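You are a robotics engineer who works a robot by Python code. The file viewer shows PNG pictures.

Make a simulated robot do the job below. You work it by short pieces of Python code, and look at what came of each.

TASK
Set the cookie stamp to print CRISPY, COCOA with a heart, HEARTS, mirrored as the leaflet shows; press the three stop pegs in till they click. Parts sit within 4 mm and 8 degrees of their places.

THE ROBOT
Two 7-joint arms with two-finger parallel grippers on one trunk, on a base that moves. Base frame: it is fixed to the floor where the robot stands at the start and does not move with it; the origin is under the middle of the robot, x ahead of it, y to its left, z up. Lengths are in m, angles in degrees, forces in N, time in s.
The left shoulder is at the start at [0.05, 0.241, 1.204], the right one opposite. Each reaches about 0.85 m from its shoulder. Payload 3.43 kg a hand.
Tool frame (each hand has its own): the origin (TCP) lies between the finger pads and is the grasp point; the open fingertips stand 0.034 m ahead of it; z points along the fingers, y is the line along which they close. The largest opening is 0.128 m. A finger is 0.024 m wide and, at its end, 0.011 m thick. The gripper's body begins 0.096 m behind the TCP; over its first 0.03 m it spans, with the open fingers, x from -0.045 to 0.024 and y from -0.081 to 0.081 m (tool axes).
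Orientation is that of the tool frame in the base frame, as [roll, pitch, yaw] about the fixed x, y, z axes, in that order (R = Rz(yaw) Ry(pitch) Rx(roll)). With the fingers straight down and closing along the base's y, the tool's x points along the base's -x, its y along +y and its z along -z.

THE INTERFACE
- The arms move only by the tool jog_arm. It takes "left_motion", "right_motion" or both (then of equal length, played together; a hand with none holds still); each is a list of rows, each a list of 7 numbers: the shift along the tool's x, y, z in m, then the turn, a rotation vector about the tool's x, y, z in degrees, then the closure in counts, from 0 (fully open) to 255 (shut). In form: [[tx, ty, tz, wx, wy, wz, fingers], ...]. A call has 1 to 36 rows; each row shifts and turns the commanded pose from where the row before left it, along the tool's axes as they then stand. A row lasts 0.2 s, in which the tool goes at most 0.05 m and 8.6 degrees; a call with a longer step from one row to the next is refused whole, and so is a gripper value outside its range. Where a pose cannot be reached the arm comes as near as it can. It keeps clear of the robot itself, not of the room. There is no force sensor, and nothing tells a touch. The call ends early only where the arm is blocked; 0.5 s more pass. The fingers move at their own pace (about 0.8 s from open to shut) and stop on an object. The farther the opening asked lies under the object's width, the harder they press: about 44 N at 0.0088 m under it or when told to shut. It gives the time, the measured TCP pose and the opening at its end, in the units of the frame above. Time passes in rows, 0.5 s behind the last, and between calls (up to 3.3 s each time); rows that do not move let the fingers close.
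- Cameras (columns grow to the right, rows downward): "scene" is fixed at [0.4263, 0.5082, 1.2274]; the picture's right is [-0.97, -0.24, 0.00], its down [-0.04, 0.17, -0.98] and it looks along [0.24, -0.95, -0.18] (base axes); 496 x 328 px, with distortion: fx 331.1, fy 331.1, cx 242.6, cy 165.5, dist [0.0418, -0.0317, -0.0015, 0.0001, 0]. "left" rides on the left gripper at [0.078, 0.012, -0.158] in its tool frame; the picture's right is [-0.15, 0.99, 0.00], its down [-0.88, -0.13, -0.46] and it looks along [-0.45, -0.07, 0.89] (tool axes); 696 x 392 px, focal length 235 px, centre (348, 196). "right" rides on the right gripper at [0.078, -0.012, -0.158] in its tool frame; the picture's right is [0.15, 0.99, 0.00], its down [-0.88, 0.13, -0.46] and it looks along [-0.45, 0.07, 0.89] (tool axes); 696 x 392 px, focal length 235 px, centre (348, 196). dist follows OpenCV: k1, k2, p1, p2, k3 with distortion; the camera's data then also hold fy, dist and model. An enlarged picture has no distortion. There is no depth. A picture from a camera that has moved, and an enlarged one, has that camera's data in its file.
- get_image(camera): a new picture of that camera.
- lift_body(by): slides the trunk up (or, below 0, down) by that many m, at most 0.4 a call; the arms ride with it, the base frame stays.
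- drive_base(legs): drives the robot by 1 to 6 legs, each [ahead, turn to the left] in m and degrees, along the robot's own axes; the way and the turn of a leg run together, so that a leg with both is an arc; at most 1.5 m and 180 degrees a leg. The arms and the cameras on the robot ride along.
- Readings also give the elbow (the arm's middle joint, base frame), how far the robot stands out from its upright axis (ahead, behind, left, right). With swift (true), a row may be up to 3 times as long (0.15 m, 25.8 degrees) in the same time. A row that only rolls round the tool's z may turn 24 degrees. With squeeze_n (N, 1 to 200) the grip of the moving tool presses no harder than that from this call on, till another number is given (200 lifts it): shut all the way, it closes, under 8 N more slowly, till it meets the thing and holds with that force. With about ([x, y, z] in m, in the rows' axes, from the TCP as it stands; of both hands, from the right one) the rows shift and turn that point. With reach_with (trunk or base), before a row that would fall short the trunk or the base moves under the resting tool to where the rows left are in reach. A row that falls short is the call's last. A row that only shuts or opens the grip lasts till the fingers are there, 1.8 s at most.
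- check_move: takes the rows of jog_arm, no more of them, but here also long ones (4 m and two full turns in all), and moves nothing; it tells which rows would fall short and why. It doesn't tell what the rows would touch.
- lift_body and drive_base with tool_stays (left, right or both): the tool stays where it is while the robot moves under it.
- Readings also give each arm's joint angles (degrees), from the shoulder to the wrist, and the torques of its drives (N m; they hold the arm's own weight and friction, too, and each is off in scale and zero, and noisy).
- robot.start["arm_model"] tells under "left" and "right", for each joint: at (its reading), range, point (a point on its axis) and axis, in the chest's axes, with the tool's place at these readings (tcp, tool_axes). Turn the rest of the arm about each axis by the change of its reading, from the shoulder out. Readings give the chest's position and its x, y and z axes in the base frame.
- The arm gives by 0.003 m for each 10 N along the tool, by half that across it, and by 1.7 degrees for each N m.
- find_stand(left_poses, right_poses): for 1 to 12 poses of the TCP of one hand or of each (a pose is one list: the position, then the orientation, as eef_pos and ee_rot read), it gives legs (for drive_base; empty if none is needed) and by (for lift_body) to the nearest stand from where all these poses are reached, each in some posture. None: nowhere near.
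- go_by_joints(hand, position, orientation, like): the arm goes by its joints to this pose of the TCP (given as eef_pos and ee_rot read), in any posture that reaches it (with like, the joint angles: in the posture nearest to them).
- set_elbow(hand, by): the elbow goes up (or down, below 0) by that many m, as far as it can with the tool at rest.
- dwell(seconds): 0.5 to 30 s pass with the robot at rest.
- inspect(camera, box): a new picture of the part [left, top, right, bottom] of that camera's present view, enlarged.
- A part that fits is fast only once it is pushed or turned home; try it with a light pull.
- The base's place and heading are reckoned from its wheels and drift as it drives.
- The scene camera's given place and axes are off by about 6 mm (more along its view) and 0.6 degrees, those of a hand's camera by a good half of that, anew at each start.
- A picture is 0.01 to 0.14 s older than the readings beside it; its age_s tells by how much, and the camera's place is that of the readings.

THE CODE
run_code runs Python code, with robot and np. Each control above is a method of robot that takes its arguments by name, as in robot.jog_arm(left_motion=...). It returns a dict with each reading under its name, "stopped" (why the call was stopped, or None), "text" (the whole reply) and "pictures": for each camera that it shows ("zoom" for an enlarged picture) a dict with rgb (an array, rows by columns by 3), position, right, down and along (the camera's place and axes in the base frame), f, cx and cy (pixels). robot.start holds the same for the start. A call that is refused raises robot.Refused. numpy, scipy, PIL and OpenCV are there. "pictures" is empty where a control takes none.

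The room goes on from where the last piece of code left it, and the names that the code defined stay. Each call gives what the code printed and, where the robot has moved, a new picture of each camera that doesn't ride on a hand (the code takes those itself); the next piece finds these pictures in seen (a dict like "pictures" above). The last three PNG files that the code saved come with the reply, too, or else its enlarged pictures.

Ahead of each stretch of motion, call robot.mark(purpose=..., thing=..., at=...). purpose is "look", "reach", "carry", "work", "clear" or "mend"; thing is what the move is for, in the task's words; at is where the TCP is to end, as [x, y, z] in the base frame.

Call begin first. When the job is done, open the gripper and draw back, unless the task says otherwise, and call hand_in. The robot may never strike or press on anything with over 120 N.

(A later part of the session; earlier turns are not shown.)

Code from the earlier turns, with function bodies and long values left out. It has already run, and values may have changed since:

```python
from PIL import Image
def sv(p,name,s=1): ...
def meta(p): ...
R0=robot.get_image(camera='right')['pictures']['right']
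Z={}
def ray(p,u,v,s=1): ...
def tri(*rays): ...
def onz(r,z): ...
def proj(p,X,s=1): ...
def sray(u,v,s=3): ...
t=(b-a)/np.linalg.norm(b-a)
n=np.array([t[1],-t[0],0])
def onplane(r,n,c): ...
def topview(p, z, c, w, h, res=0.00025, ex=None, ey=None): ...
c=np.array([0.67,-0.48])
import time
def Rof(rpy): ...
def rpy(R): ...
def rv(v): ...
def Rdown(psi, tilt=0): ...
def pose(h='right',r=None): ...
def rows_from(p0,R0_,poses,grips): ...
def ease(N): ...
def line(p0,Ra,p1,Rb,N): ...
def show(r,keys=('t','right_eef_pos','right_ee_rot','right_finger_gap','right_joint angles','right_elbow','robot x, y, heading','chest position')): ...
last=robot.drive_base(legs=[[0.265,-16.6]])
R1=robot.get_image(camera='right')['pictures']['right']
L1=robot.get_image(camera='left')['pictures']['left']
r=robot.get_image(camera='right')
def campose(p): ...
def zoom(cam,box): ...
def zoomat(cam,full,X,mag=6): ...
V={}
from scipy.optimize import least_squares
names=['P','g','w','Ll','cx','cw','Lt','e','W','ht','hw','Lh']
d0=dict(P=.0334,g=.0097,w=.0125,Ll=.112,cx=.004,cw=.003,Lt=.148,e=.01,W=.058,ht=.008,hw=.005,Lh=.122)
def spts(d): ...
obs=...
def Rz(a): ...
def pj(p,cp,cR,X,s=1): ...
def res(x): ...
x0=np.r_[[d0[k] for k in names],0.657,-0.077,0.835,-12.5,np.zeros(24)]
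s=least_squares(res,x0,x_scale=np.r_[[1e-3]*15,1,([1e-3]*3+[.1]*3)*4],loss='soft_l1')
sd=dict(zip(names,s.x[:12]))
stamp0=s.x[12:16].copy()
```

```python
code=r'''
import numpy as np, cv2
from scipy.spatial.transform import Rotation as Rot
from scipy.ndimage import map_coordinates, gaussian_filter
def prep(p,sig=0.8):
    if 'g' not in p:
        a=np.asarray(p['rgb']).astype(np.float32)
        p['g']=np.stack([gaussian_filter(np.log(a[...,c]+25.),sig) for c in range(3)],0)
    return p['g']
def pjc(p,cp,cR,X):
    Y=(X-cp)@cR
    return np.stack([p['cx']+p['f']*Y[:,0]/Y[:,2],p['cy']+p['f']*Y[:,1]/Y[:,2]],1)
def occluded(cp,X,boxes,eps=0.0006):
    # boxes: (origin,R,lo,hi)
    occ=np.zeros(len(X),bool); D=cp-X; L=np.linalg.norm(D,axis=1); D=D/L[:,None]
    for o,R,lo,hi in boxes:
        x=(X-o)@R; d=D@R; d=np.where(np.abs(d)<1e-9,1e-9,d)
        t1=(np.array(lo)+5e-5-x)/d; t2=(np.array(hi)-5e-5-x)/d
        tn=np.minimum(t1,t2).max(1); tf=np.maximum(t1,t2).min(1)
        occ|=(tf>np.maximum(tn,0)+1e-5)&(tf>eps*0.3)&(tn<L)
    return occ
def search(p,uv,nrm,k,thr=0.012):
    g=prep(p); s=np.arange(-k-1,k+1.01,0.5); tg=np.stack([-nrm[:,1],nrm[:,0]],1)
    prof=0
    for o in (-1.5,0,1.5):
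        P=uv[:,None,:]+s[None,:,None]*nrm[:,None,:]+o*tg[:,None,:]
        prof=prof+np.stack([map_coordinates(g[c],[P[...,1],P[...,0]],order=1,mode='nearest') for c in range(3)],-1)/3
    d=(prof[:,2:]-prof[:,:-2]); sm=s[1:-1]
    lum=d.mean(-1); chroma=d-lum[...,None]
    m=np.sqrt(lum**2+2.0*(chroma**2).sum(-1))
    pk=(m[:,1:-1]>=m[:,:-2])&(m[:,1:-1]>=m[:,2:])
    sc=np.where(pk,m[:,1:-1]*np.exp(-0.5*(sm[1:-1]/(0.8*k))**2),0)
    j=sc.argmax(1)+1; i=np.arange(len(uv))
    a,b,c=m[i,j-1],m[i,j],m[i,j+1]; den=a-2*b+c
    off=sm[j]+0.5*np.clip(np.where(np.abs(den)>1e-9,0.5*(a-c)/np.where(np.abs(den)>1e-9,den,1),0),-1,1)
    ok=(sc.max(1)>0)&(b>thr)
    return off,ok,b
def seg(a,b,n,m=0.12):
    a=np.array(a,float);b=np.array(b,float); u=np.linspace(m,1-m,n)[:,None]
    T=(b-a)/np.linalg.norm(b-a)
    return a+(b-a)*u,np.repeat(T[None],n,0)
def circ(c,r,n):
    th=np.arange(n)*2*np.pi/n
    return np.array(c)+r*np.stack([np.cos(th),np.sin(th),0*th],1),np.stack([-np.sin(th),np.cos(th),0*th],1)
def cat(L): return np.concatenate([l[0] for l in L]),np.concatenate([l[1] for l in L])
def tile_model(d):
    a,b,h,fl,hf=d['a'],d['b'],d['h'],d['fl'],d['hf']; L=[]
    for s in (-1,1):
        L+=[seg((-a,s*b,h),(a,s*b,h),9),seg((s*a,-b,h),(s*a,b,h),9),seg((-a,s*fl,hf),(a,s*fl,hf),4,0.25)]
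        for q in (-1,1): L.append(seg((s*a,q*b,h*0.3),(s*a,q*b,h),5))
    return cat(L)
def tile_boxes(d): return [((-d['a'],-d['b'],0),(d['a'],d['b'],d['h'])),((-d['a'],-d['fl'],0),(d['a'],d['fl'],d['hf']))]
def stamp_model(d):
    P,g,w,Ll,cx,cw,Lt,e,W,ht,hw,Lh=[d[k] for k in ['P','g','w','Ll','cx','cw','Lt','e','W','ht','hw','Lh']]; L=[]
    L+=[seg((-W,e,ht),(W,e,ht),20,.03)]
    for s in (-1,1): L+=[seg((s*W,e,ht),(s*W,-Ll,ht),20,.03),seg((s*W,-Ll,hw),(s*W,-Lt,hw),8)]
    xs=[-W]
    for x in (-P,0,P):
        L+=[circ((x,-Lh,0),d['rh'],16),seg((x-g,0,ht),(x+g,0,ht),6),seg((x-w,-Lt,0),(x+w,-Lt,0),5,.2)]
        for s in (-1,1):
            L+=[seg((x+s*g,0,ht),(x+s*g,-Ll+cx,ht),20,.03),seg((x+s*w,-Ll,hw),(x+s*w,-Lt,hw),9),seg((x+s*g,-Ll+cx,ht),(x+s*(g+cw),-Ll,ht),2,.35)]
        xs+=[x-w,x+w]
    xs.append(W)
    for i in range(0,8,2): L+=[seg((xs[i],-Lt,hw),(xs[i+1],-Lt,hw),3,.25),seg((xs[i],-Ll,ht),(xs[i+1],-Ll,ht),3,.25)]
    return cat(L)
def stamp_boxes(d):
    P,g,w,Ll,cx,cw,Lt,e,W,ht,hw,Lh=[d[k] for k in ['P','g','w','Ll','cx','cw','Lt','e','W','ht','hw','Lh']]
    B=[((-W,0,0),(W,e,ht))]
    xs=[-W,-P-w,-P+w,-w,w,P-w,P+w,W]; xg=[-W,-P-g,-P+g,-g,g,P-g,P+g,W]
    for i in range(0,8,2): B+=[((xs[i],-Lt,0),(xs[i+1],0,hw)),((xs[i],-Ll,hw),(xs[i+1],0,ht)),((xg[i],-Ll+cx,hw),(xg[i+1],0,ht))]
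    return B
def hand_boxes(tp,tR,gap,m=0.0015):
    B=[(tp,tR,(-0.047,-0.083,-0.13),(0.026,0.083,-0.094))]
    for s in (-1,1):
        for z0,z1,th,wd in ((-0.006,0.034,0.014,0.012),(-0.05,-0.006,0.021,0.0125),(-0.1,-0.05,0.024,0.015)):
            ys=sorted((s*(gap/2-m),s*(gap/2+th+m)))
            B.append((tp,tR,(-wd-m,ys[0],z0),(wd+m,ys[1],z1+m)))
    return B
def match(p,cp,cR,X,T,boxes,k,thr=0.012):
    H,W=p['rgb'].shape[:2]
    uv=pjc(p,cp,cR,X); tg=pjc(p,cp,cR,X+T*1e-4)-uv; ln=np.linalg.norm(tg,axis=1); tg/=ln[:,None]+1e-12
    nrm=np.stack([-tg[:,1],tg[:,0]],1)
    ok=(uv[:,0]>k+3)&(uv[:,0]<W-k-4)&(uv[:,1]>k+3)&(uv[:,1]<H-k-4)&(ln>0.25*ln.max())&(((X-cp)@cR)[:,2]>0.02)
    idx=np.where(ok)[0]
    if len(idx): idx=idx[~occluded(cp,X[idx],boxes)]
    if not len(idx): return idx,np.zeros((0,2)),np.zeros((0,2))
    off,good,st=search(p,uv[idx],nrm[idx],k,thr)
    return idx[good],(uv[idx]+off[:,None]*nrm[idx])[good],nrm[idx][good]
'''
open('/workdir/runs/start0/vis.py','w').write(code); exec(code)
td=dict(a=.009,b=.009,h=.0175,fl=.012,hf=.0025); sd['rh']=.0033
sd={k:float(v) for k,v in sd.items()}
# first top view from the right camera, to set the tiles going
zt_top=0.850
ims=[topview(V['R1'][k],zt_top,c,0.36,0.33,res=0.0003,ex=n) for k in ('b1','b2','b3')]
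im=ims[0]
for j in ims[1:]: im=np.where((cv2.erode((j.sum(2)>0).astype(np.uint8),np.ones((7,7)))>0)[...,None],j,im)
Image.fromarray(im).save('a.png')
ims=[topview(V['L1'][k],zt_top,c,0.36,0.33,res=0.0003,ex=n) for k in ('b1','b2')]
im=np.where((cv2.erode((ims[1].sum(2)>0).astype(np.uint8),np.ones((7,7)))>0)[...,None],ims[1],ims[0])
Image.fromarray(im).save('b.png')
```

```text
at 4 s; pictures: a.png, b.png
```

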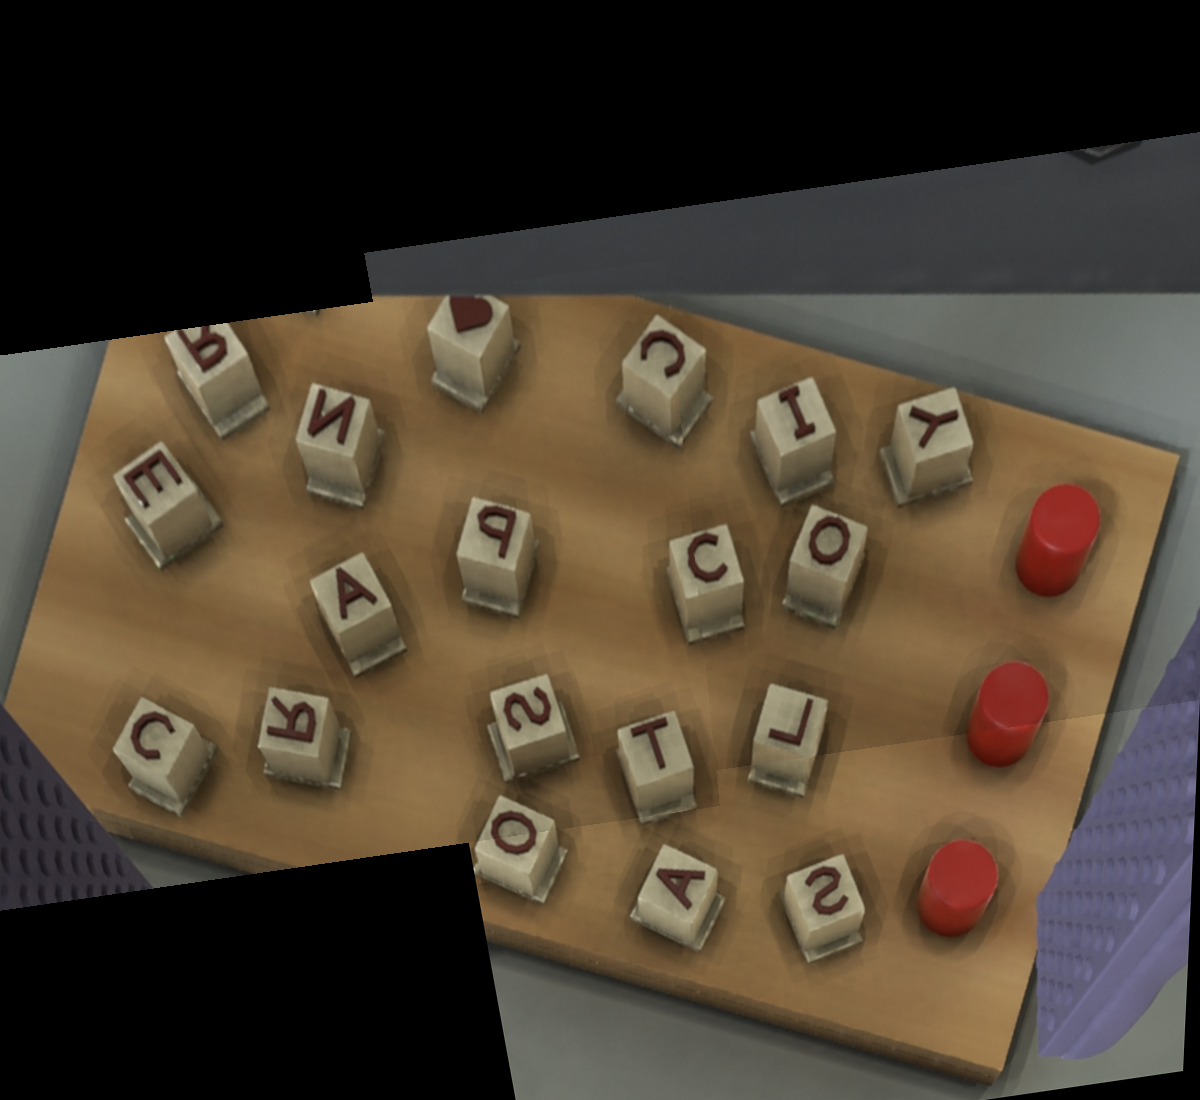

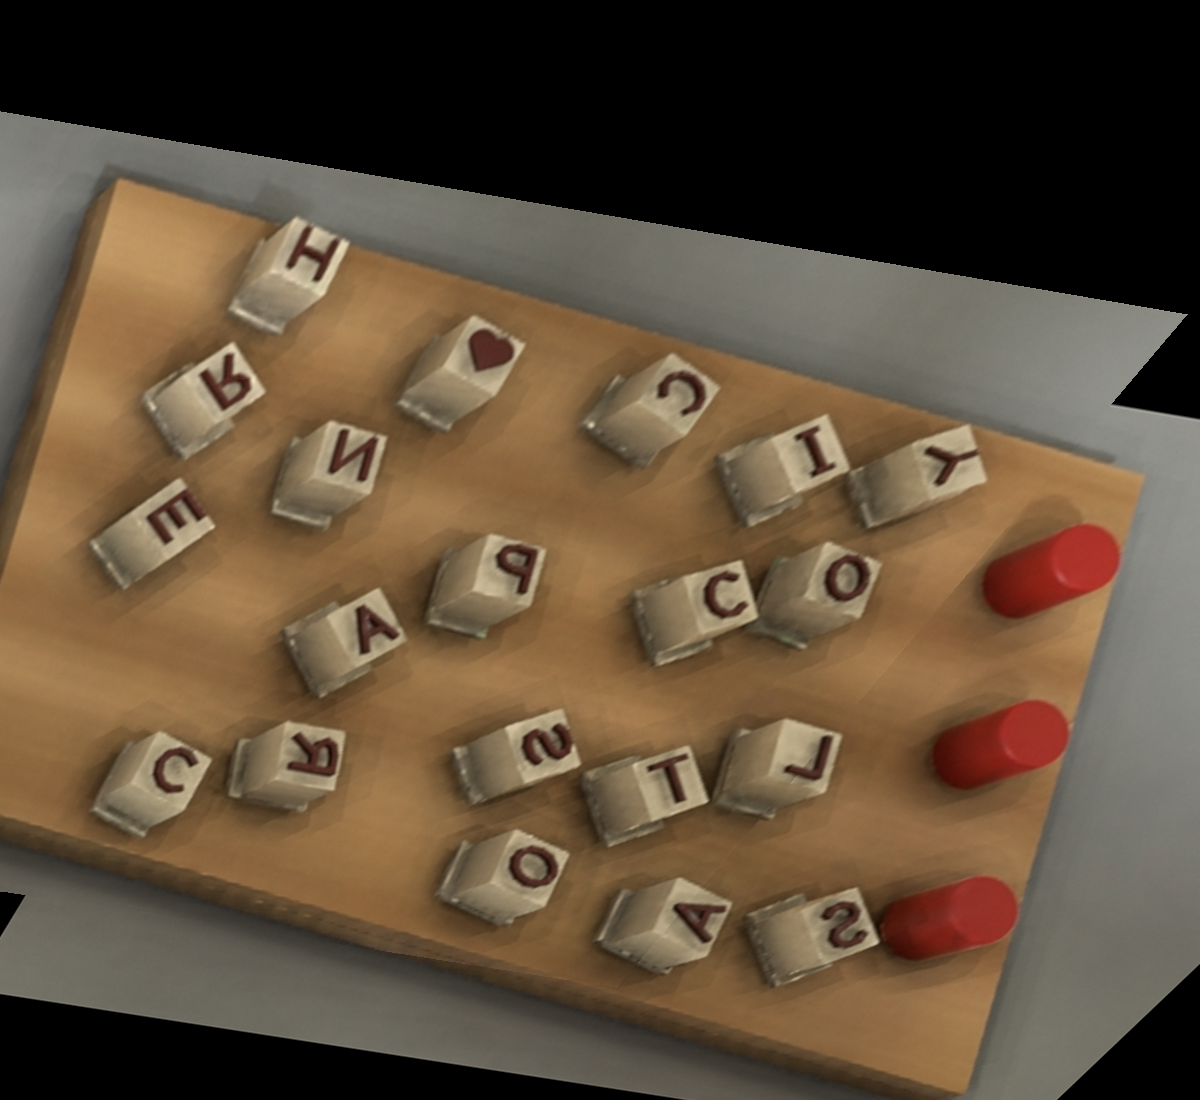

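```python
code2=r'''
from scipy.optimize import least_squares
from PIL import Image, ImageDraw
def peg_model(d):
    return cat([circ((0,0,d['h']),d['r'],28)])
def peg_boxes(d):
    q=d['r']*0.8; return [((-q,-q,0),(q,q,d['h']-0.001))]
DIM={'tile':td,'stamp':sd,'peg':dict(r=.0098,h=.019)}
MODEL={'tile':tile_model,'stamp':stamp_model,'peg':peg_model}
BOX={'tile':tile_boxes,'stamp':stamp_boxes,'peg':peg_boxes}
def vcam(v,mount=None,dl=None):
    m=MOUNT[v['cam']] if mount is None else mount; dl=v['dl'] if dl is None else dl
    cp,cR=v['cp'],v['cR']
    cp=cp+cR@m[:3]; cR=cR@rv(m[3:])
    c0=v['tp'] if v['tp'] is not None else cp
    Q=rv(dl[3:]); return c0+Q@(cp-c0)+dl[:3],Q@cR
def vtool(v):
    return v['tp']+v['dl'][:3],rv(v['dl'][3:])@v['tR']
def opose(o,zb=None):
    q=o['q']; z=q[2] if not o.get('onboard') else (G['zb'] if zb is None else zb)
    R=Rz(q[3])
    if len(q)>4: R=R@rv([q[4],q[5],0])
    return np.array([q[0],q[1],z]),R
def allboxes(v):
    B=[]
    for nm in v['objs']:
        o=OBJ[nm]; c,R=opose(o); B+=[(c,R,lo,hi) for lo,hi in BOX[o['kind']](DIM[o['kind']])]
    for tp,tR,gap in v['hands']: B+=hand_boxes(tp,tR,gap)
    return B
def observe(v,k,only=None,thr=0.012):
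    cp,cR=vcam(v); B=allboxes(v); out=[]
    if v['tp'] is not None:
        cp0,cR0=cp,cR
    for nm in (only or v['objs']):
        if nm not in v['objs']: continue
        o=OBJ[nm]; c,R=opose(o); X,T=MODEL[o['kind']](DIM[o['kind']]); X=X@R.T+c; T=T@R.T
        Bn=[b for b in B if np.linalg.norm(np.cross(b[0]-c,(cp-c)/np.linalg.norm(cp-c)))<0.035+(0.2 if o['kind']=='stamp' or np.max(np.abs(np.r_[b[2],b[3]]))>0.025 else 0)]
        used=np.zeros(len(X),bool)
        for p in v['pics']:
            rest=np.where(~used)[0]
            if not len(rest): break
            idx,uv,nr=match(p,cp,cR,X[rest],T[rest],Bn,k,thr)
            if len(idx)<4: continue
            idx=rest[idx]; used[idx]=True
            out.append(dict(obj=nm,idx=idx,xy=(uv-[p['cx'],p['cy']])/p['f'],nr=nr,f=p['f'],pic=p))
    return out
def adjust(views,k,free_objs=(),free_mount=(),free_dims=(),free_zb=False,noise=(0.0004,0.08),only=None,sig=0.7,verbose=True,free_dl=True,mprior=(0.004,0.5),oprior=None):
    OB=[observe(v,k,only) for v in views]
    blocks=[];x0=[];sc=[]
    def add(key,val,s): blocks.append((key,len(x0),len(val))); x0.extend(val); sc.extend(s)
    for cm in free_mount: add(('m',cm),MOUNT[cm],[1e-3]*3+[.1]*3)
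    if free_dl:
        for i,v in enumerate(views):
            if v['cam']=='right' or v.get('sig'): add(('v',i),v['dl'],[1e-3]*3+[.1]*3)
    for nm in free_objs: add(('o',nm),OBJ[nm]['q'],([1e-3]*3+[.3]*3)[:len(OBJ[nm]['q'])])
    for kd,key in free_dims: add(('d',kd,key),[DIM[kd][key]],[1e-3])
    if free_zb: add(('zb',),[G['zb']],[1e-3])
    x0=np.array(x0,float); sc=np.array(sc); pos={b[0]:slice(b[1],b[1]+b[2]) for b in blocks}
    flat=[(i,ob) for i,O in enumerate(OB) for ob in O]
    def state(x,keys=None):
        dims={kd:dict(DIM[kd]) for kd in DIM}
        for kd,key in free_dims: dims[kd][key]=x[pos[('d',kd,key)]][0]
        return dims
    mc={}
    def model(kd,d):
        key=(kd,tuple(d.values()))
        if key not in mc: mc[key]=MODEL[kd](d)[0]
        return mc[key]
    def rs(x,sel):
        dims=state(x); zb=x[pos[('zb',)]][0] if free_zb else G['zb']; cams={}; ops={}; out=[]
        for j in sel:
            i,ob=flat[j]; v=views[i]
            if i not in cams: cams[i]=vcam(v,x[pos[('m',v['cam'])]] if ('m',v['cam']) in pos else None,x[pos[('v',i)]] if ('v',i) in pos else None)
            nm=ob['obj']; o=OBJ[nm]
            if nm not in ops: ops[nm]=opose({**o,'q':x[pos[('o',nm)]]} if ('o',nm) in pos else o,zb)
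            c,R=ops[nm]; cp,cR=cams[i]
            Y=(model(o['kind'],dims[o['kind']])[ob['idx']]@R.T+c-cp)@cR
            out.append((((Y[:,:2]/Y[:,2:])-ob['xy'])*ob['nr']).sum(1)*ob['f'])
        return out
    def dep(key):
        if key[0]=='m': return [j for j,(i,ob) in enumerate(flat) if views[i]['cam']==key[1]]
        if key[0]=='v': return [j for j,(i,ob) in enumerate(flat) if i==key[1]]
        if key[0]=='o': return [j for j,(i,ob) in enumerate(flat) if ob['obj']==key[1]]
        if key[0]=='d': return [j for j,(i,ob) in enumerate(flat) if OBJ[ob['obj']]['kind']==key[1]]
        return [j for j,(i,ob) in enumerate(flat) if OBJ[ob['obj']].get('onboard')]
    pm=x0.copy(); ps=sc*30
    for key,sl in pos.items():
        if key[0]=='m': pm[sl]=0; ps[sl]=np.array([mprior[0]]*3+[mprior[1]]*3)*(2.5 if key[1]=='scene' else 1)
        if key[0]=='v': pm[sl]=0; z=views[key[1]].get('sig') or noise; ps[sl]=[z[0]]*3+[z[1]]*3
        if key[0]=='o' and oprior is not None and key[1] in oprior: pm[sl],ps[sl]=oprior[key[1]]
    off=np.r_[0,np.cumsum([len(ob['idx']) for i,ob in flat])].astype(int); allj=list(range(len(flat)))
    x=x0.copy()
    if not flat: return None
    for it in range(5):
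        r=np.concatenate(rs(x,allj)); J=np.zeros((len(r),len(x)))
        for key,sl in pos.items():
            D=dep(key)
            if not D: continue
            rows=np.concatenate([np.arange(off[j],off[j+1]) for j in D])
            for a in range(sl.start,sl.stop):
                y=x.copy(); y[a]+=sc[a]*1e-2; J[rows,a]=(np.concatenate(rs(y,D))-r[rows])/1e-2
        s_=max(sig,k/3*0.6**it); w=1/(1+(r/s_)**2)/(3*sig)**2
        A=J.T@(J*w[:,None])+np.diag((sc/ps)**2); b=J.T@(w*r)+(x-pm)*sc/ps**2
        x=x-np.linalg.solve(A,b)*sc
    r=np.concatenate(rs(x,allj)); cov=np.sqrt(np.diag(np.linalg.inv(A)))*sc
    for key,sl in pos.items():
        if key[0]=='m': MOUNT[key[1]]=x[sl].copy()
        elif key[0]=='v': views[key[1]]['dl']=x[sl].copy()
        elif key[0]=='o': OBJ[key[1]]['q']=x[sl].copy()
        elif key[0]=='d': DIM[key[1]][key[2]]=float(x[sl][0])
        else: G['zb']=float(x[sl][0])
    if verbose: print('k',k,'n',len(r),'med|r|',round(float(np.median(np.abs(r))),3),'inl',round(float((np.abs(r)<1).mean()),2))
    return {key:cov[sl] for key,sl in pos.items()}|{'n':len(r),'med':float(np.median(np.abs(r))),'inl':float((np.abs(r)<1).mean())}
def overlay(v,p,name=None,s=2,only=None,extra=None):
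    im=Image.fromarray(np.asarray(p['rgb']).astype(np.uint8)); im=im.resize((im.width*s,im.height*s),Image.LANCZOS); d=ImageDraw.Draw(im)
    cp,cR=vcam(v); B=allboxes(v)
    for nm in (only or v['objs']):
        o=OBJ[nm]; c,R=opose(o); X,T=MODEL[o['kind']](DIM[o['kind']]); X=X@R.T+c
        X=X[~occluded(cp,X,B)]
        for u,w in (pjc(p,cp,cR,X)+.5)*s-.5: d.ellipse([u-1.2,w-1.2,u+1.2,w+1.2],fill=(255,0,255))
    if extra is not None:
        for u,w in (pjc(p,cp,cR,np.array(extra))+.5)*s-.5: d.ellipse([u-1.5,w-1.5,u+1.5,w+1.5],fill=(255,255,0))
    if name: im.save(name)
    return im
def mkview(cam,pics,read,objs):
    cp,cR=campose(pics[0])
    tp,tR=pose(cam,read) if cam!='scene' else (None,None)
    return dict(cam=cam,pics=pics,cp=cp,cR=cR,tp=tp,tR=tR,dl=np.zeros(6),objs=list(objs),read={k:x for k,x in read.items() if k!='pictures'},
                hands=[(*pose(h,read),read[h+'_finger_gap']) for h in ('right','left')])
'''
open('/workdir/runs/start0/vis2.py','w').write(code2); exec(code2)
MOUNT={k:np.zeros(6) for k in ('right','left','scene')}; G={'zb':0.850-0.0175}
NA=np.degrees(np.arctan2(n[1],n[0]))
def px2w(u,v): return np.r_[c,0]+n*(550-v)*0.0003+t*(600-u)*0.0003
init=dict(R1=(200,340,-147),HT=(473,310,-30),C1=(663,357,52),I=(795,411,21),Y=(934,424,107),N=(334,418,-15),E=(155,484,-55),P=(497,529,-12),O1=(829,542,-22),C2=(705,559,-163),A1=(351,593,31),S1=(528,708,-72),R2=(297,719,-97),C3=(155,739,150),L=(791,717,-15),T=(654,745,19),O2=(515,833,60),A2=(683,883,64),S2=(825,891,22),H=(286,213,-27))
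OBJ={}
for k,(u,v_,up) in init.items():
    X=px2w(u,v_); OBJ[k]=dict(kind='tile',onboard=True,q=np.array([X[0],X[1],0,NA+up-90]))
for k,(u,v_) in dict(peg1=(963,873),peg2=(1014,696),peg3=(1066,518)).items():
    X=px2w(u,v_); OBJ[k]=dict(kind='peg',onboard=True,q=np.array([X[0],X[1],0,0.]))
OBJ['st0']=dict(kind='stamp',q=stamp0.copy())
ALL=list(OBJ)
vR1=mkview('right',[V['R1'][k] for k in ('st','b1','b2','b3')],V['R1']['read'],ALL)
vL1=mkview('left',[V['L1'][k] for k in ('st','b1','b2')],V['L1']['read'],ALL)
t0=time.time()
for k in (8,5,3): adjust([vR1],k,free_objs=[o for o in ALL if o not in('H',)],free_dl=False)
print(time.time()-t0)
overlay(vR1,vR1['pics'][2],'a.png'); overlay(vR1,vR1['pics'][3],'b.png'); overlay(vR1,vR1['pics'][0],'c.png'); print(OBJ['st0'])
```

```text
k 8 n 1004 med|r| 0.559 inl 0.7
k 5 n 1009 med|r| 0.445 inl 0.85
k 3 n 998 med|r| 0.42 inl 0.88
0.6381280422210693
{'kind': 'stamp', 'q': array([  0.6503,  -0.0769,   0.8492, -12.8065])}
at 4 s; pictures: a.png, b.png, c.png
```

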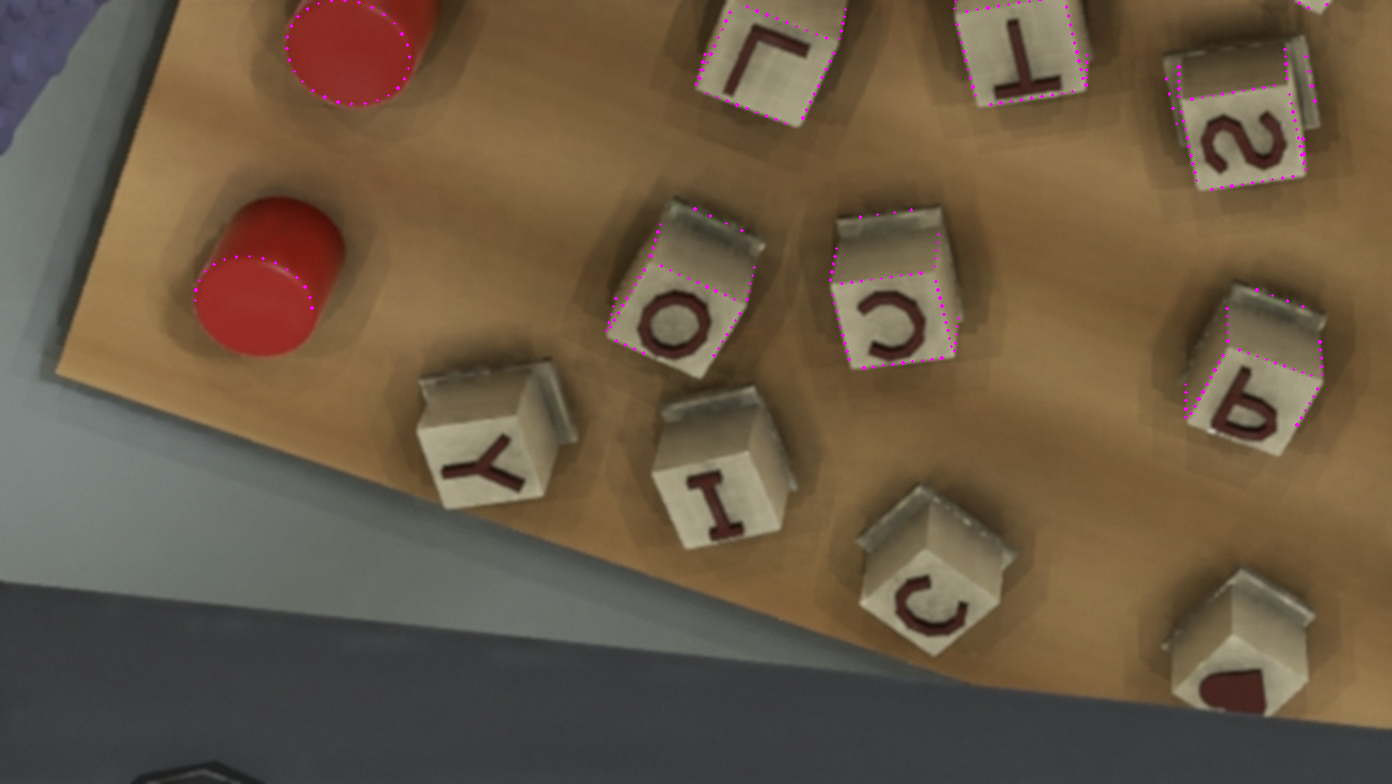

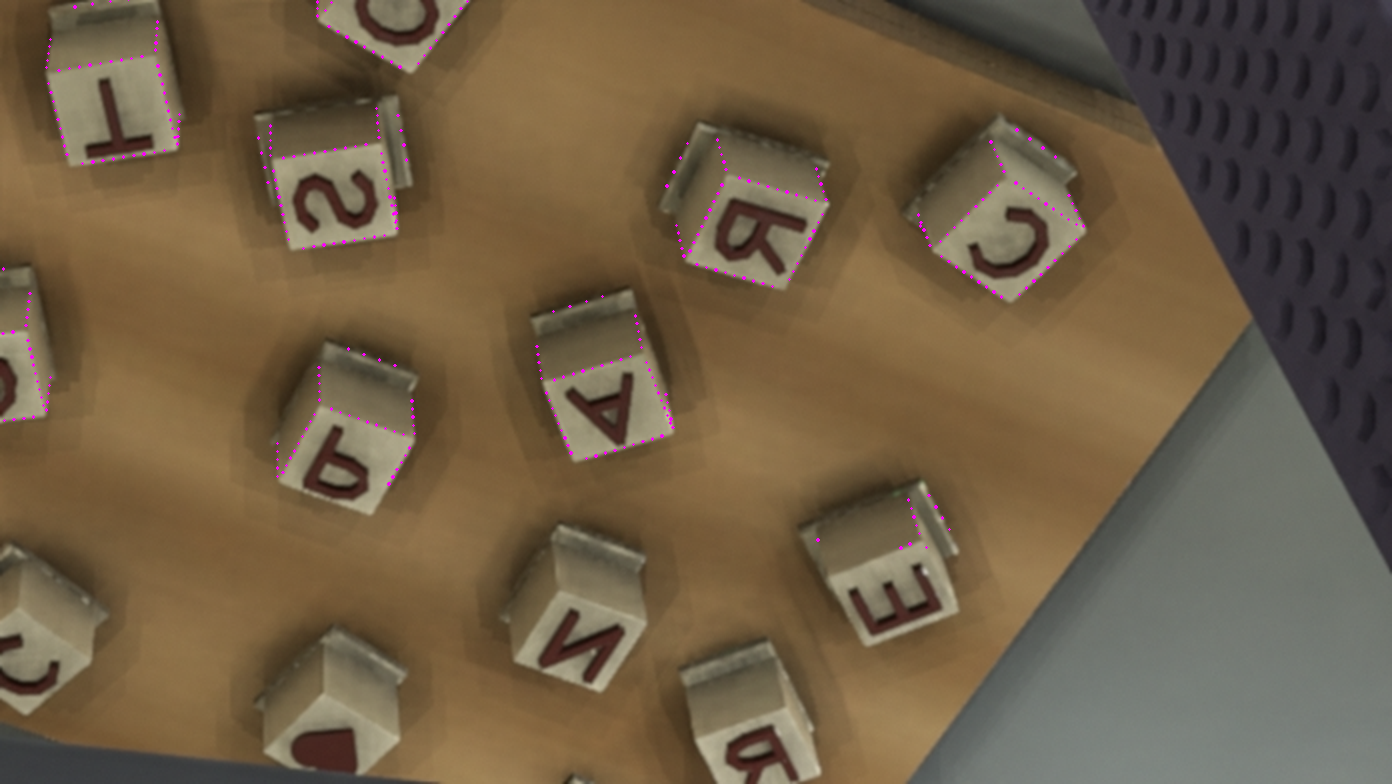

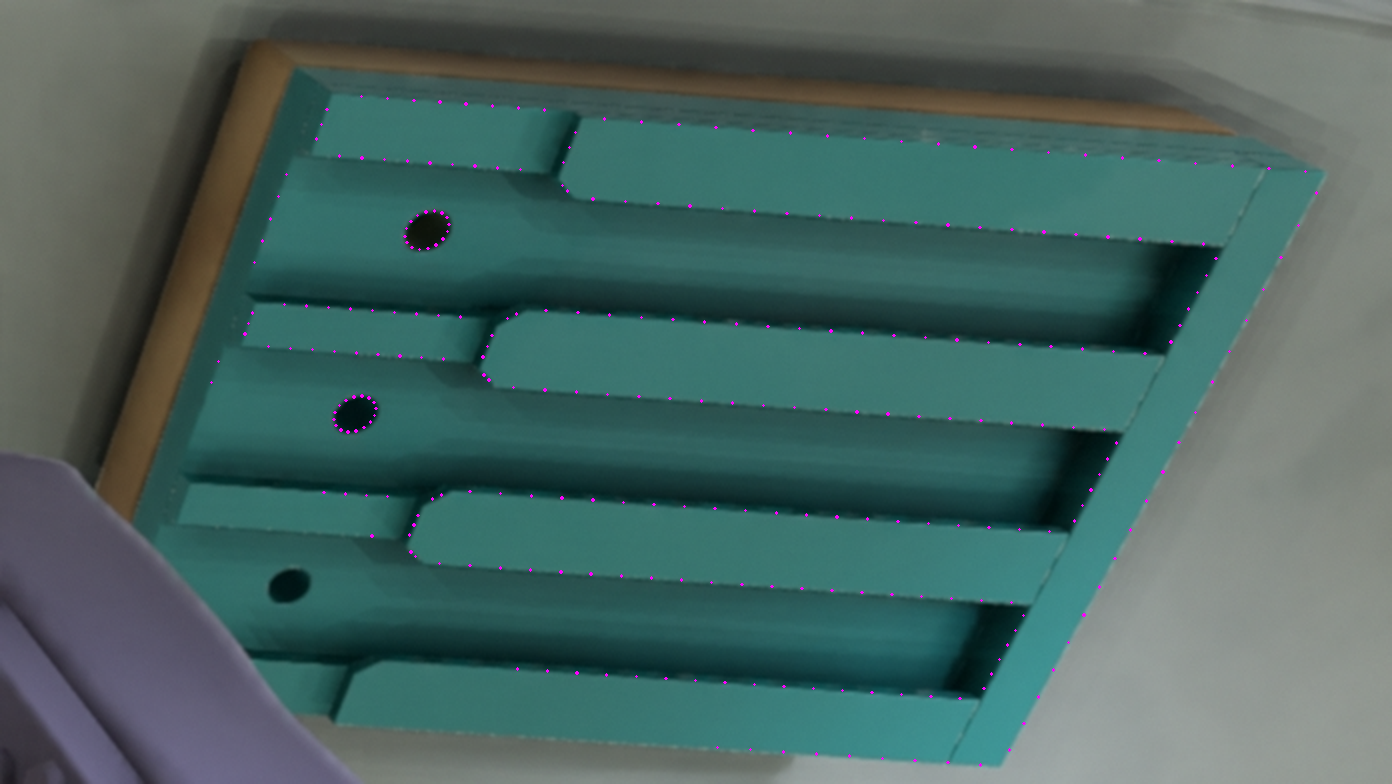

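```python
F1=zoom('right',[185,148,301,214]); F2=zoom('right',[385,168,501,234]); V['R1']['F']=[F1,F2]
tp,tR=pose('right'); g=last['right_finger_gap']
pts=[(x,s*(g/2+y),z) for s in(-1,1) for x in(-.012,.012) for y in (0,.011) for z in (.034,)]+[(x,s*g/2,z) for s in(-1,1) for x in(-.012,.012) for z in (.02,.01,0)]
pts=np.array(pts)@tR.T+tp
overlay(vR1,F1,'a.png',only=['H'],extra=pts); overlay(vR1,F2,'b.png',only=['H'],extra=pts)
p=zoom('scene',[55,0,130,75]); sv(p,'c.png',3)
```

```text
at 4 s; pictures: a.png, b.png, c.png
```

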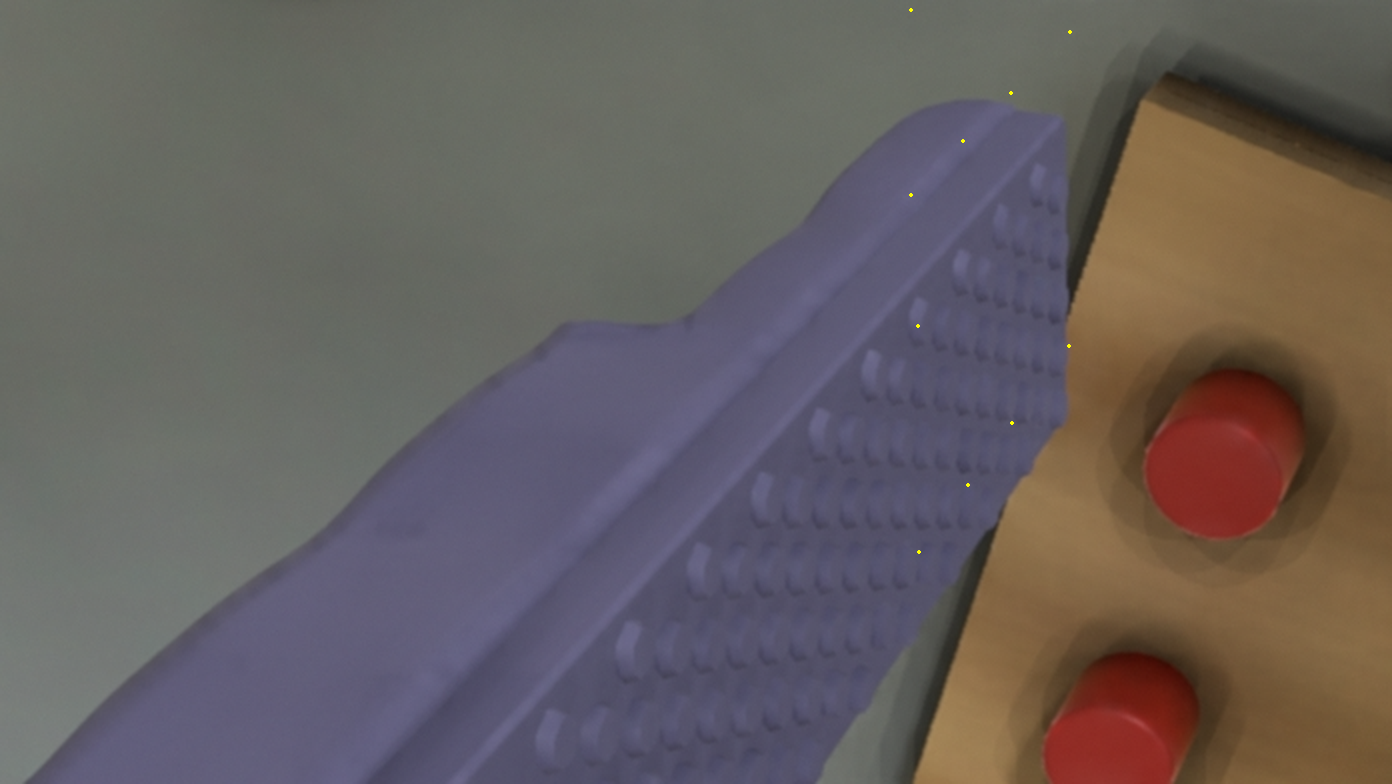

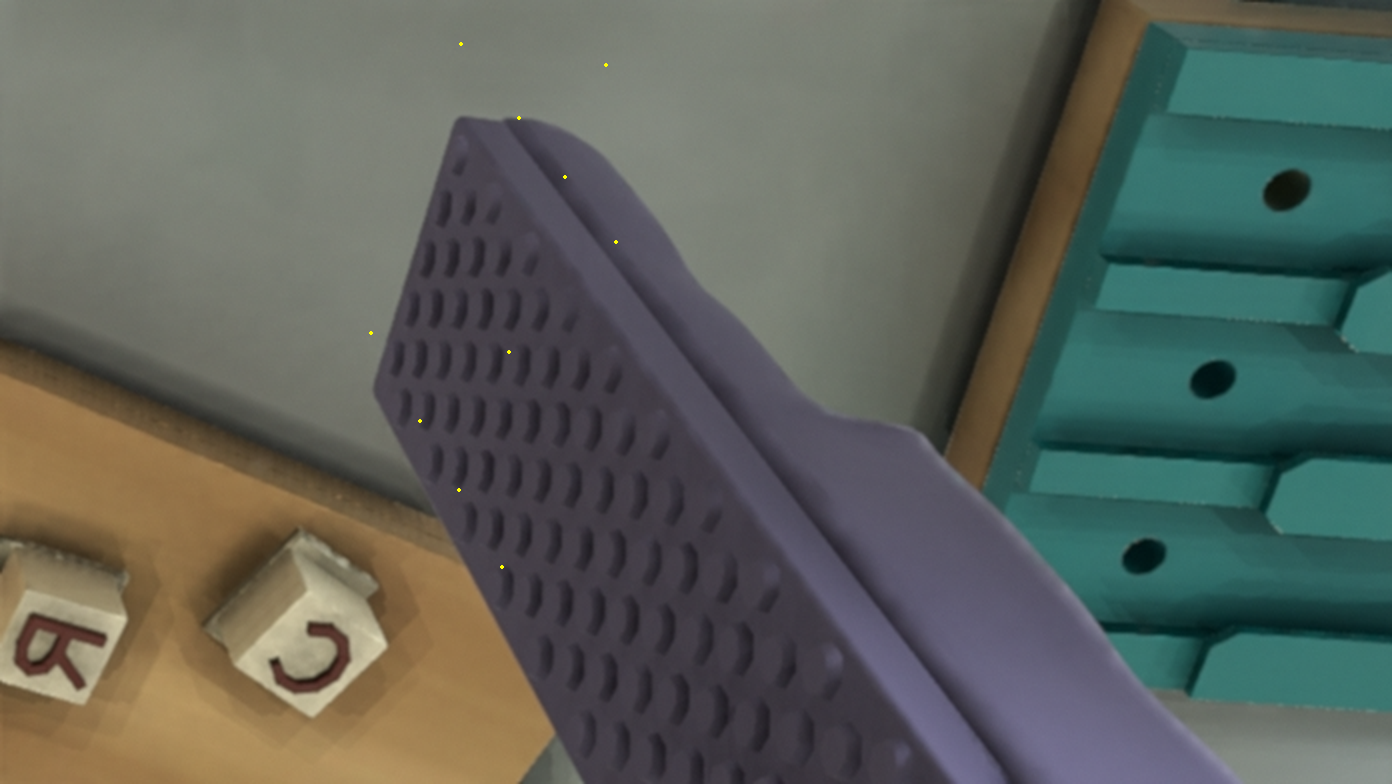

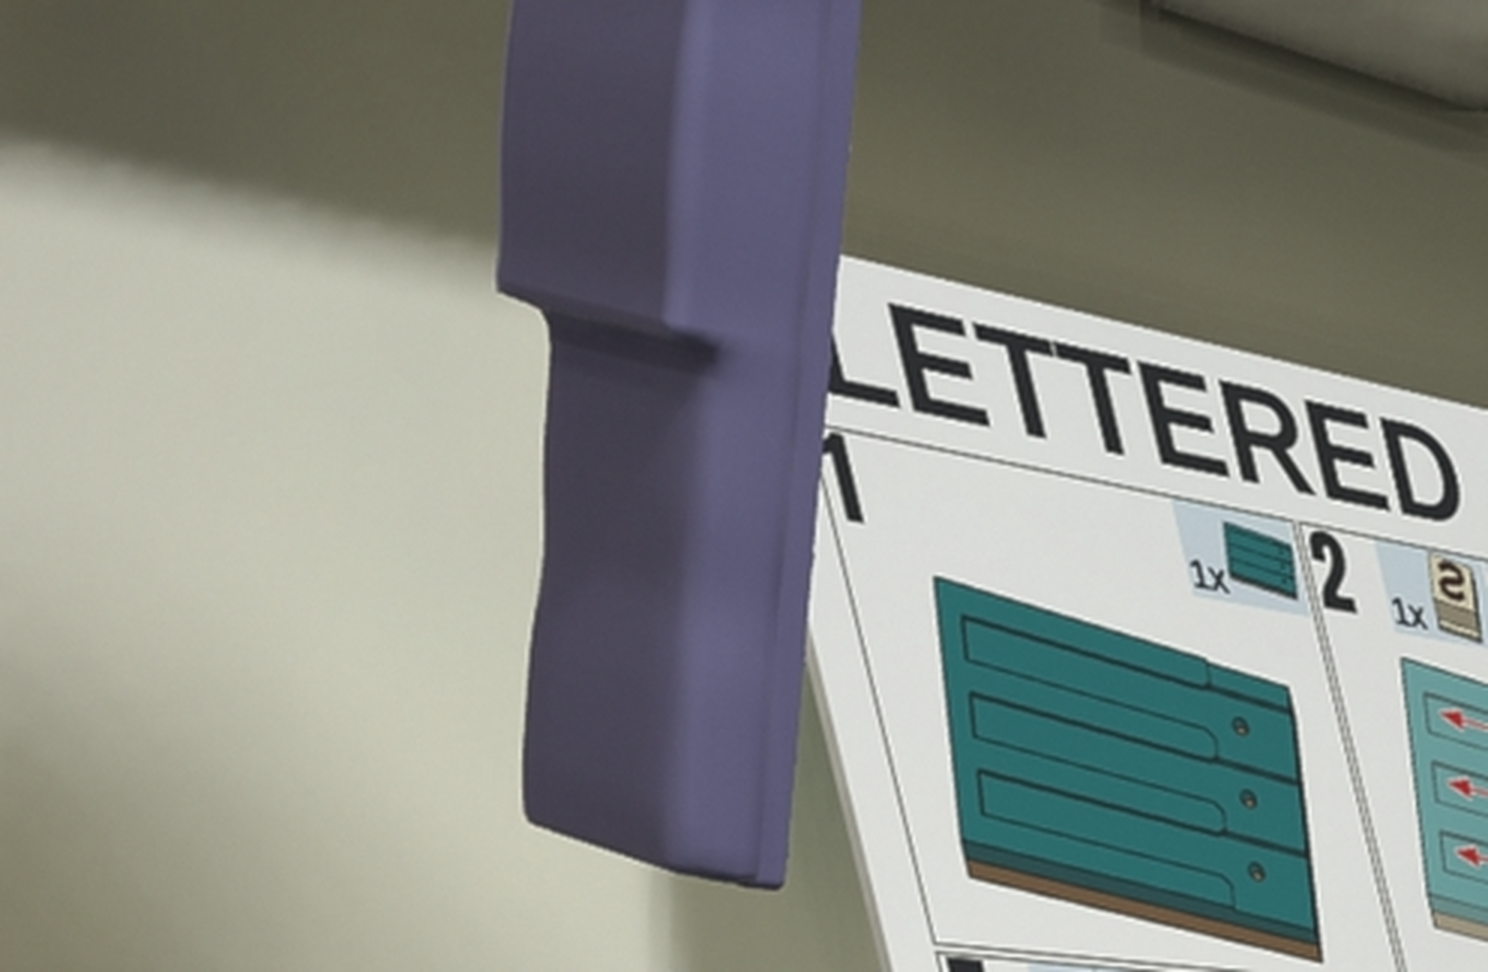

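```python
code3=r'''
TIP=0.034
def sm(s,a,b):
    u=np.clip((s-a)/(b-a),0,1); return u*u*(3-2*u)
def tool_of(st):
    R=Rdown(st[3],st[4]); return np.array(st[:3])-R[:,2]*TIP,R
def state_of(p,R,near=None):
    y=R[:,1]; psi=np.degrees(np.arctan2(y[0],-y[1]))
    if near is not None: psi+=360*np.round((near-psi)/360)
    hx=np.array([np.cos(np.radians(psi)),np.sin(np.radians(psi)),0])
    return np.r_[p+R[:,2]*TIP,psi,np.degrees(np.arctan2(-R[:,2]@hx,-R[2,2]))]
def cnt(gap): return float(np.clip(round(255*(1-gap/0.128)),0,255))
def timed(fn,v=0.04,w=8.2,acc=0.35,vf=None,minrows=2):
    # fn(s)->state; returns the s of each row, with eased start and end
    S=np.linspace(0,1,401); P=[tool_of(fn(s)) for s in S]
    d=np.array([max(np.linalg.norm(P[i+1][0]-P[i][0])/(v if vf is None else vf(S[i])),np.degrees(np.linalg.norm(Rot.from_matrix(P[i][1].T@P[i+1][1]).as_rotvec()))/w) for i in range(400)])+1e-9
    L=np.r_[0,np.cumsum(d)]; tot=L[-1]
    mid=(L[1:]+L[:-1])/2
    sp=np.minimum(1,np.sqrt(2*acc*np.minimum(mid,tot-mid))+0.02)
    T=np.r_[0,np.cumsum(d/sp)]; N=max(minrows,int(np.ceil(T[-1])))
    return np.interp(np.linspace(0,T[-1],N+1)[1:],T,S)
def build(states,grips):
    global_p,global_R=CMD['p'],CMD['R']
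    return rows_from(global_p,global_R,[tool_of(s) for s in states],grips)
LOG=[]
def play(states,grips,**kw):
    global last
    rows=build(states,grips)
    for i in range(0,len(rows),36):
        last=robot.jog_arm(right_motion=rows[i:i+36],**kw)
        if last['stopped']: break
    CMD['p'],CMD['R']=tool_of(states[-1]); CMD['s']=np.array(states[-1],float); CMD['g']=grips[-1]
    p,R=pose('right'); e=state_of(p,R,CMD['s'][3])-CMD['s']
    roll=np.degrees(np.arcsin(R[2,1]))
    LOG.append((CMD['s'].copy(),{k:x for k,x in last.items() if k!='pictures'}))
    print('rows',len(rows),'stopped',last['stopped'],'tip err mm',np.round(e[:3]*1000,1),'psi,tilt,roll err',np.round(e[3:],2),round(roll,2),'gap',last['right_finger_gap'],'q',last['right_joint angles'],'chest',last['chest position'],'t',last['t'])
    return last
def W(nn,tt,z=0): return n*nn+t*tt+np.array([0,0,z])
def NT(X): return np.round([np.array(X[:3])@n,np.array(X[:3])@t,X[2]],4)
'''
open('/workdir/runs/start0/mot.py','w').write(code3); exec(code3)
p,R=pose('right'); CMD=dict(p=p,R=R,s=state_of(p,R,165),g=0.); print(CMD['s'])
print({k:(NT(np.r_[o['q'][:2],0])[:2].tolist(),round(o['q'][3]+90-NA,1)) for k,o in OBJ.items()})
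s0=CMD['s'].copy(); s1=np.r_[W(0.655,-0.315,0.965),NA+138,0]
fn=lambda s:s0+(s1-s0)*s
S=timed(fn); sts=[fn(s) for s in S]; gr=[round(cnt(0.030)*min(1,(i+1)/(len(S)-1))) for i in range(len(S))]
print(robot.check_move(right_motion=build(sts,gr))['text'])
robot.mark(purpose='reach',thing='letter tile S',at=tool_of(s1)[0].tolist())
play(sts,gr); print(last['text'])
```

```text
[  0.458   -0.4307   1.0452 163.3     -0.    ]
{'R1': ([0.8424, -0.1479], np.float64(-147.0)), 'HT': ([0.8514, -0.2298], np.float64(-30.0)), 'C1': ([0.8373, -0.2868], np.float64(52.0)), 'I': ([0.8211, -0.3264], np.float64(21.0)), 'Y': ([0.8172, -0.3681], np.float64(107.0)), 'N': ([0.819, -0.1881], np.float64(-15.0)), 'E': ([0.7995, -0.1338], np.float64(-51.5)), 'P': ([0.7843, -0.2358], np.float64(-15.3)), 'O1': ([0.7814, -0.3365], np.float64(-21.8)), 'C2': ([0.7763, -0.2997], np.float64(-162.6)), 'A1': ([0.7667, -0.1929], np.float64(29.2)), 'S1': ([0.7311, -0.2462], np.float64(-70.9)), 'R2': ([0.7279, -0.1758], np.float64(-100.4)), 'C3': ([0.7234, -0.1338], np.float64(151.9)), 'L': ([0.7285, -0.325], np.float64(-16.7)), 'T': ([0.7199, -0.2845], np.float64(18.8)), 'O2': ([0.6941, -0.2421], np.float64(65.4)), 'A2': ([0.6796, -0.2911], np.float64(64.6)), 'S2': ([0.6768, -0.3357], np.float64(22.2)), 'H': ([0.8805, -0.1737], np.float64(-27.0)), 'peg1': ([0.6817, -0.3765], np.float64(106.6)), 'peg2': ([0.7348, -0.3919], np.float64(106.5)), 'peg3': ([0.7872, -0.4072], np.float64(106.7)), 'st0': ([0.645, 0.1126], np.float64(93.8))}
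every row is in reach
rows 8 stopped None tip err mm [ 0.8 -0.  -0.8] psi,tilt,roll err [ 0.05 -0.2 ] -0.2 gap 0.0296 q [-33.8, 121.1, 25.7, 113.8, -70.3, 69.8, -102.2] chest [0.2556, -0.039, 1.2038] t 6.4
t: 6.4
left_eef_pos: [0.6645, 0.1014, 1.3116]
left_ee_rot: [-180.0, 14.8, 163.5]
left_finger_gap: 0.1279
left_joint angles: [147.8, 51.5, -94.4, 102.5, 123.8, -111.7, 56.7]
left_joint torques: [5.24, -4.25, 5.55, -4.62, -0.35, 0.11, 0.22]
left_elbow: [0.5485, 0.3681, 1.3768]
right_eef_pos: [0.5383, -0.4895, 0.9982]
right_ee_rot: [-179.8, -0.2, 121.4]
right_finger_gap: 0.0296
right_joint angles: [-33.8, 121.1, 25.7, 113.8, -70.3, 69.8, -102.2]
right_joint torques: [11.21, 7.24, 6.53, -1.39, -0.04, 0.07, 0.0]
right_elbow: [0.2648, -0.5653, 1.3327]
right joints allow a turn about the tool's z of: [290.0, -70.0]
trunk travel left (down, up): [-0.375, 0.026]
robot x, y, heading: [0.2569, -0.0378, -16.8]
stands out: [0.459, 0.28, 0.535, 0.576]
chest position: [0.2556, -0.039, 1.2038]
chest axes: [[0.9585, -0.285, 0.0001], [0.285, 0.9585, 0.0], [-0.0001, 0.0, 1.0]]
at 6 s; pictures: scene
```

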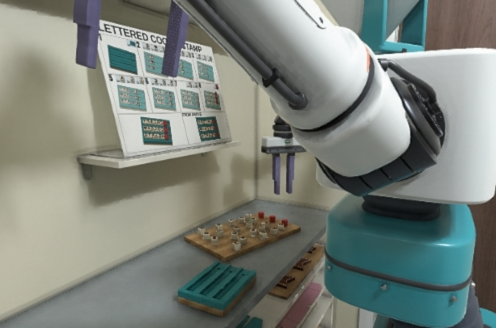

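```python
code4=r'''
def prep(p,sig=0.8):
    if 'g' not in p:
        a=np.asarray(p['rgb']).astype(np.float32)
        p['g']=np.stack([gaussian_filter(a[...,c],sig) for c in range(3)],0)/110.
    return p['g']
def hand_boxes(tp,tR,gap,m=0.001):
    B=[(tp,tR,(-0.047,-0.083,-0.13),(0.0225,0.083,-0.096))]
    for s in (-1,1):
        for z0,z1,th,wd in ((-0.003,0.034,0.012,0.012),(-0.05,-0.003,0.019,0.014),(-0.1,-0.05,0.022,0.016)):
            ys=sorted((s*(gap/2-m),s*(gap/2+th+m)))
            B.append((tp,tR,(-wd-m,ys[0],z0),(wd+m,ys[1],z1+m)))
    return B
def shoot(cam,objs,targets=None,mag=6,extra=()):
    full=robot.get_image(camera=cam)['pictures'][cam]
    v=mkview(cam,[full],last,objs); cp,cR=vcam(v); H,Wd=full['rgb'].shape[:2]; w,h=Wd/mag,H/mag
    B=[b for hd in v['hands'] for b in hand_boxes(*hd)]; groups=[]
    for nm in (targets or objs):
        o=OBJ[nm]; c,R=opose(o); X=MODEL[o['kind']](DIM[o['kind']])[0]@R.T+c
        X=X[(((X-cp)@cR)[:,2]>0.03)]
        if not len(X): continue
        X=X[~occluded(cp,X,B)]; uv=pjc(full,cp,cR,X); uv=uv[(uv[:,0]>3)&(uv[:,0]<Wd-3)&(uv[:,1]>3)&(uv[:,1]<H-3)]
        if len(uv)>=8: groups+= [uv] if o['kind']!='stamp' else [q[None] for q in uv[::2]]
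    for X in extra: groups.append(pjc(full,cp,cR,np.atleast_2d(X)))
    bb=np.array([np.r_[g.min(0),g.max(0)] for g in groups]).reshape(-1,4); pics=[]; mg=5
    while len(bb):
        best=None
        for x0 in np.unique(np.round(bb[:,0]-mg-0.5)):
            for y0 in np.unique(np.round(bb[:,1]-mg-0.5)):
                ins=(bb[:,0]>=x0+mg-1)&(bb[:,2]<=x0+w-mg+1)&(bb[:,1]>=y0+mg-1)&(bb[:,3]<=y0+h-mg+1)
                if best is None or ins.sum()>best.sum(): best=ins
        if best.sum()==0: best=np.arange(len(bb))==0
        cx=(bb[best,0].min()+bb[best,2].max())/2; cy=(bb[best,1].min()+bb[best,3].max())/2
        cx=min(max(cx,w/2),Wd-w/2); cy=min(max(cy,h/2),H-h/2)
        pics.append(zoom(cam,[cx-w/2,cy-h/2,cx+w/2,cy+h/2])); bb=bb[~best]
    v['pics']=pics; v['full']=full
    return v
def sheet(ims,name,cols=2):
    w,h=ims[0].size; rows=(len(ims)+cols-1)//cols; S=Image.new('RGB',(w*cols,h*rows))
    for i,im in enumerate(ims): S.paste(im.resize((w,h)),((i%cols)*w,(i//cols)*h))
    S.save(name)
'''
open('/workdir/runs/start0/vis3.py','w').write(code4); exec(code4)
for v in (vR1,vL1):
    for p in v['pics']: p.pop('g',None)
tp,tR=pose('right')
vR2=shoot('right',ALL,extra=[np.array([[x,y,.034] for x in(-.012,.012) for y in (-.02,.02)])@tR.T+tp]); print(len(vR2['pics']))
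sv(vR2['full'],'a.png',2)
sheet([overlay(vR2,p,s=1) for p in vR2['pics'][:6]],'b.png')
```

```text
7
at 6 s; pictures: a.png, b.png
```

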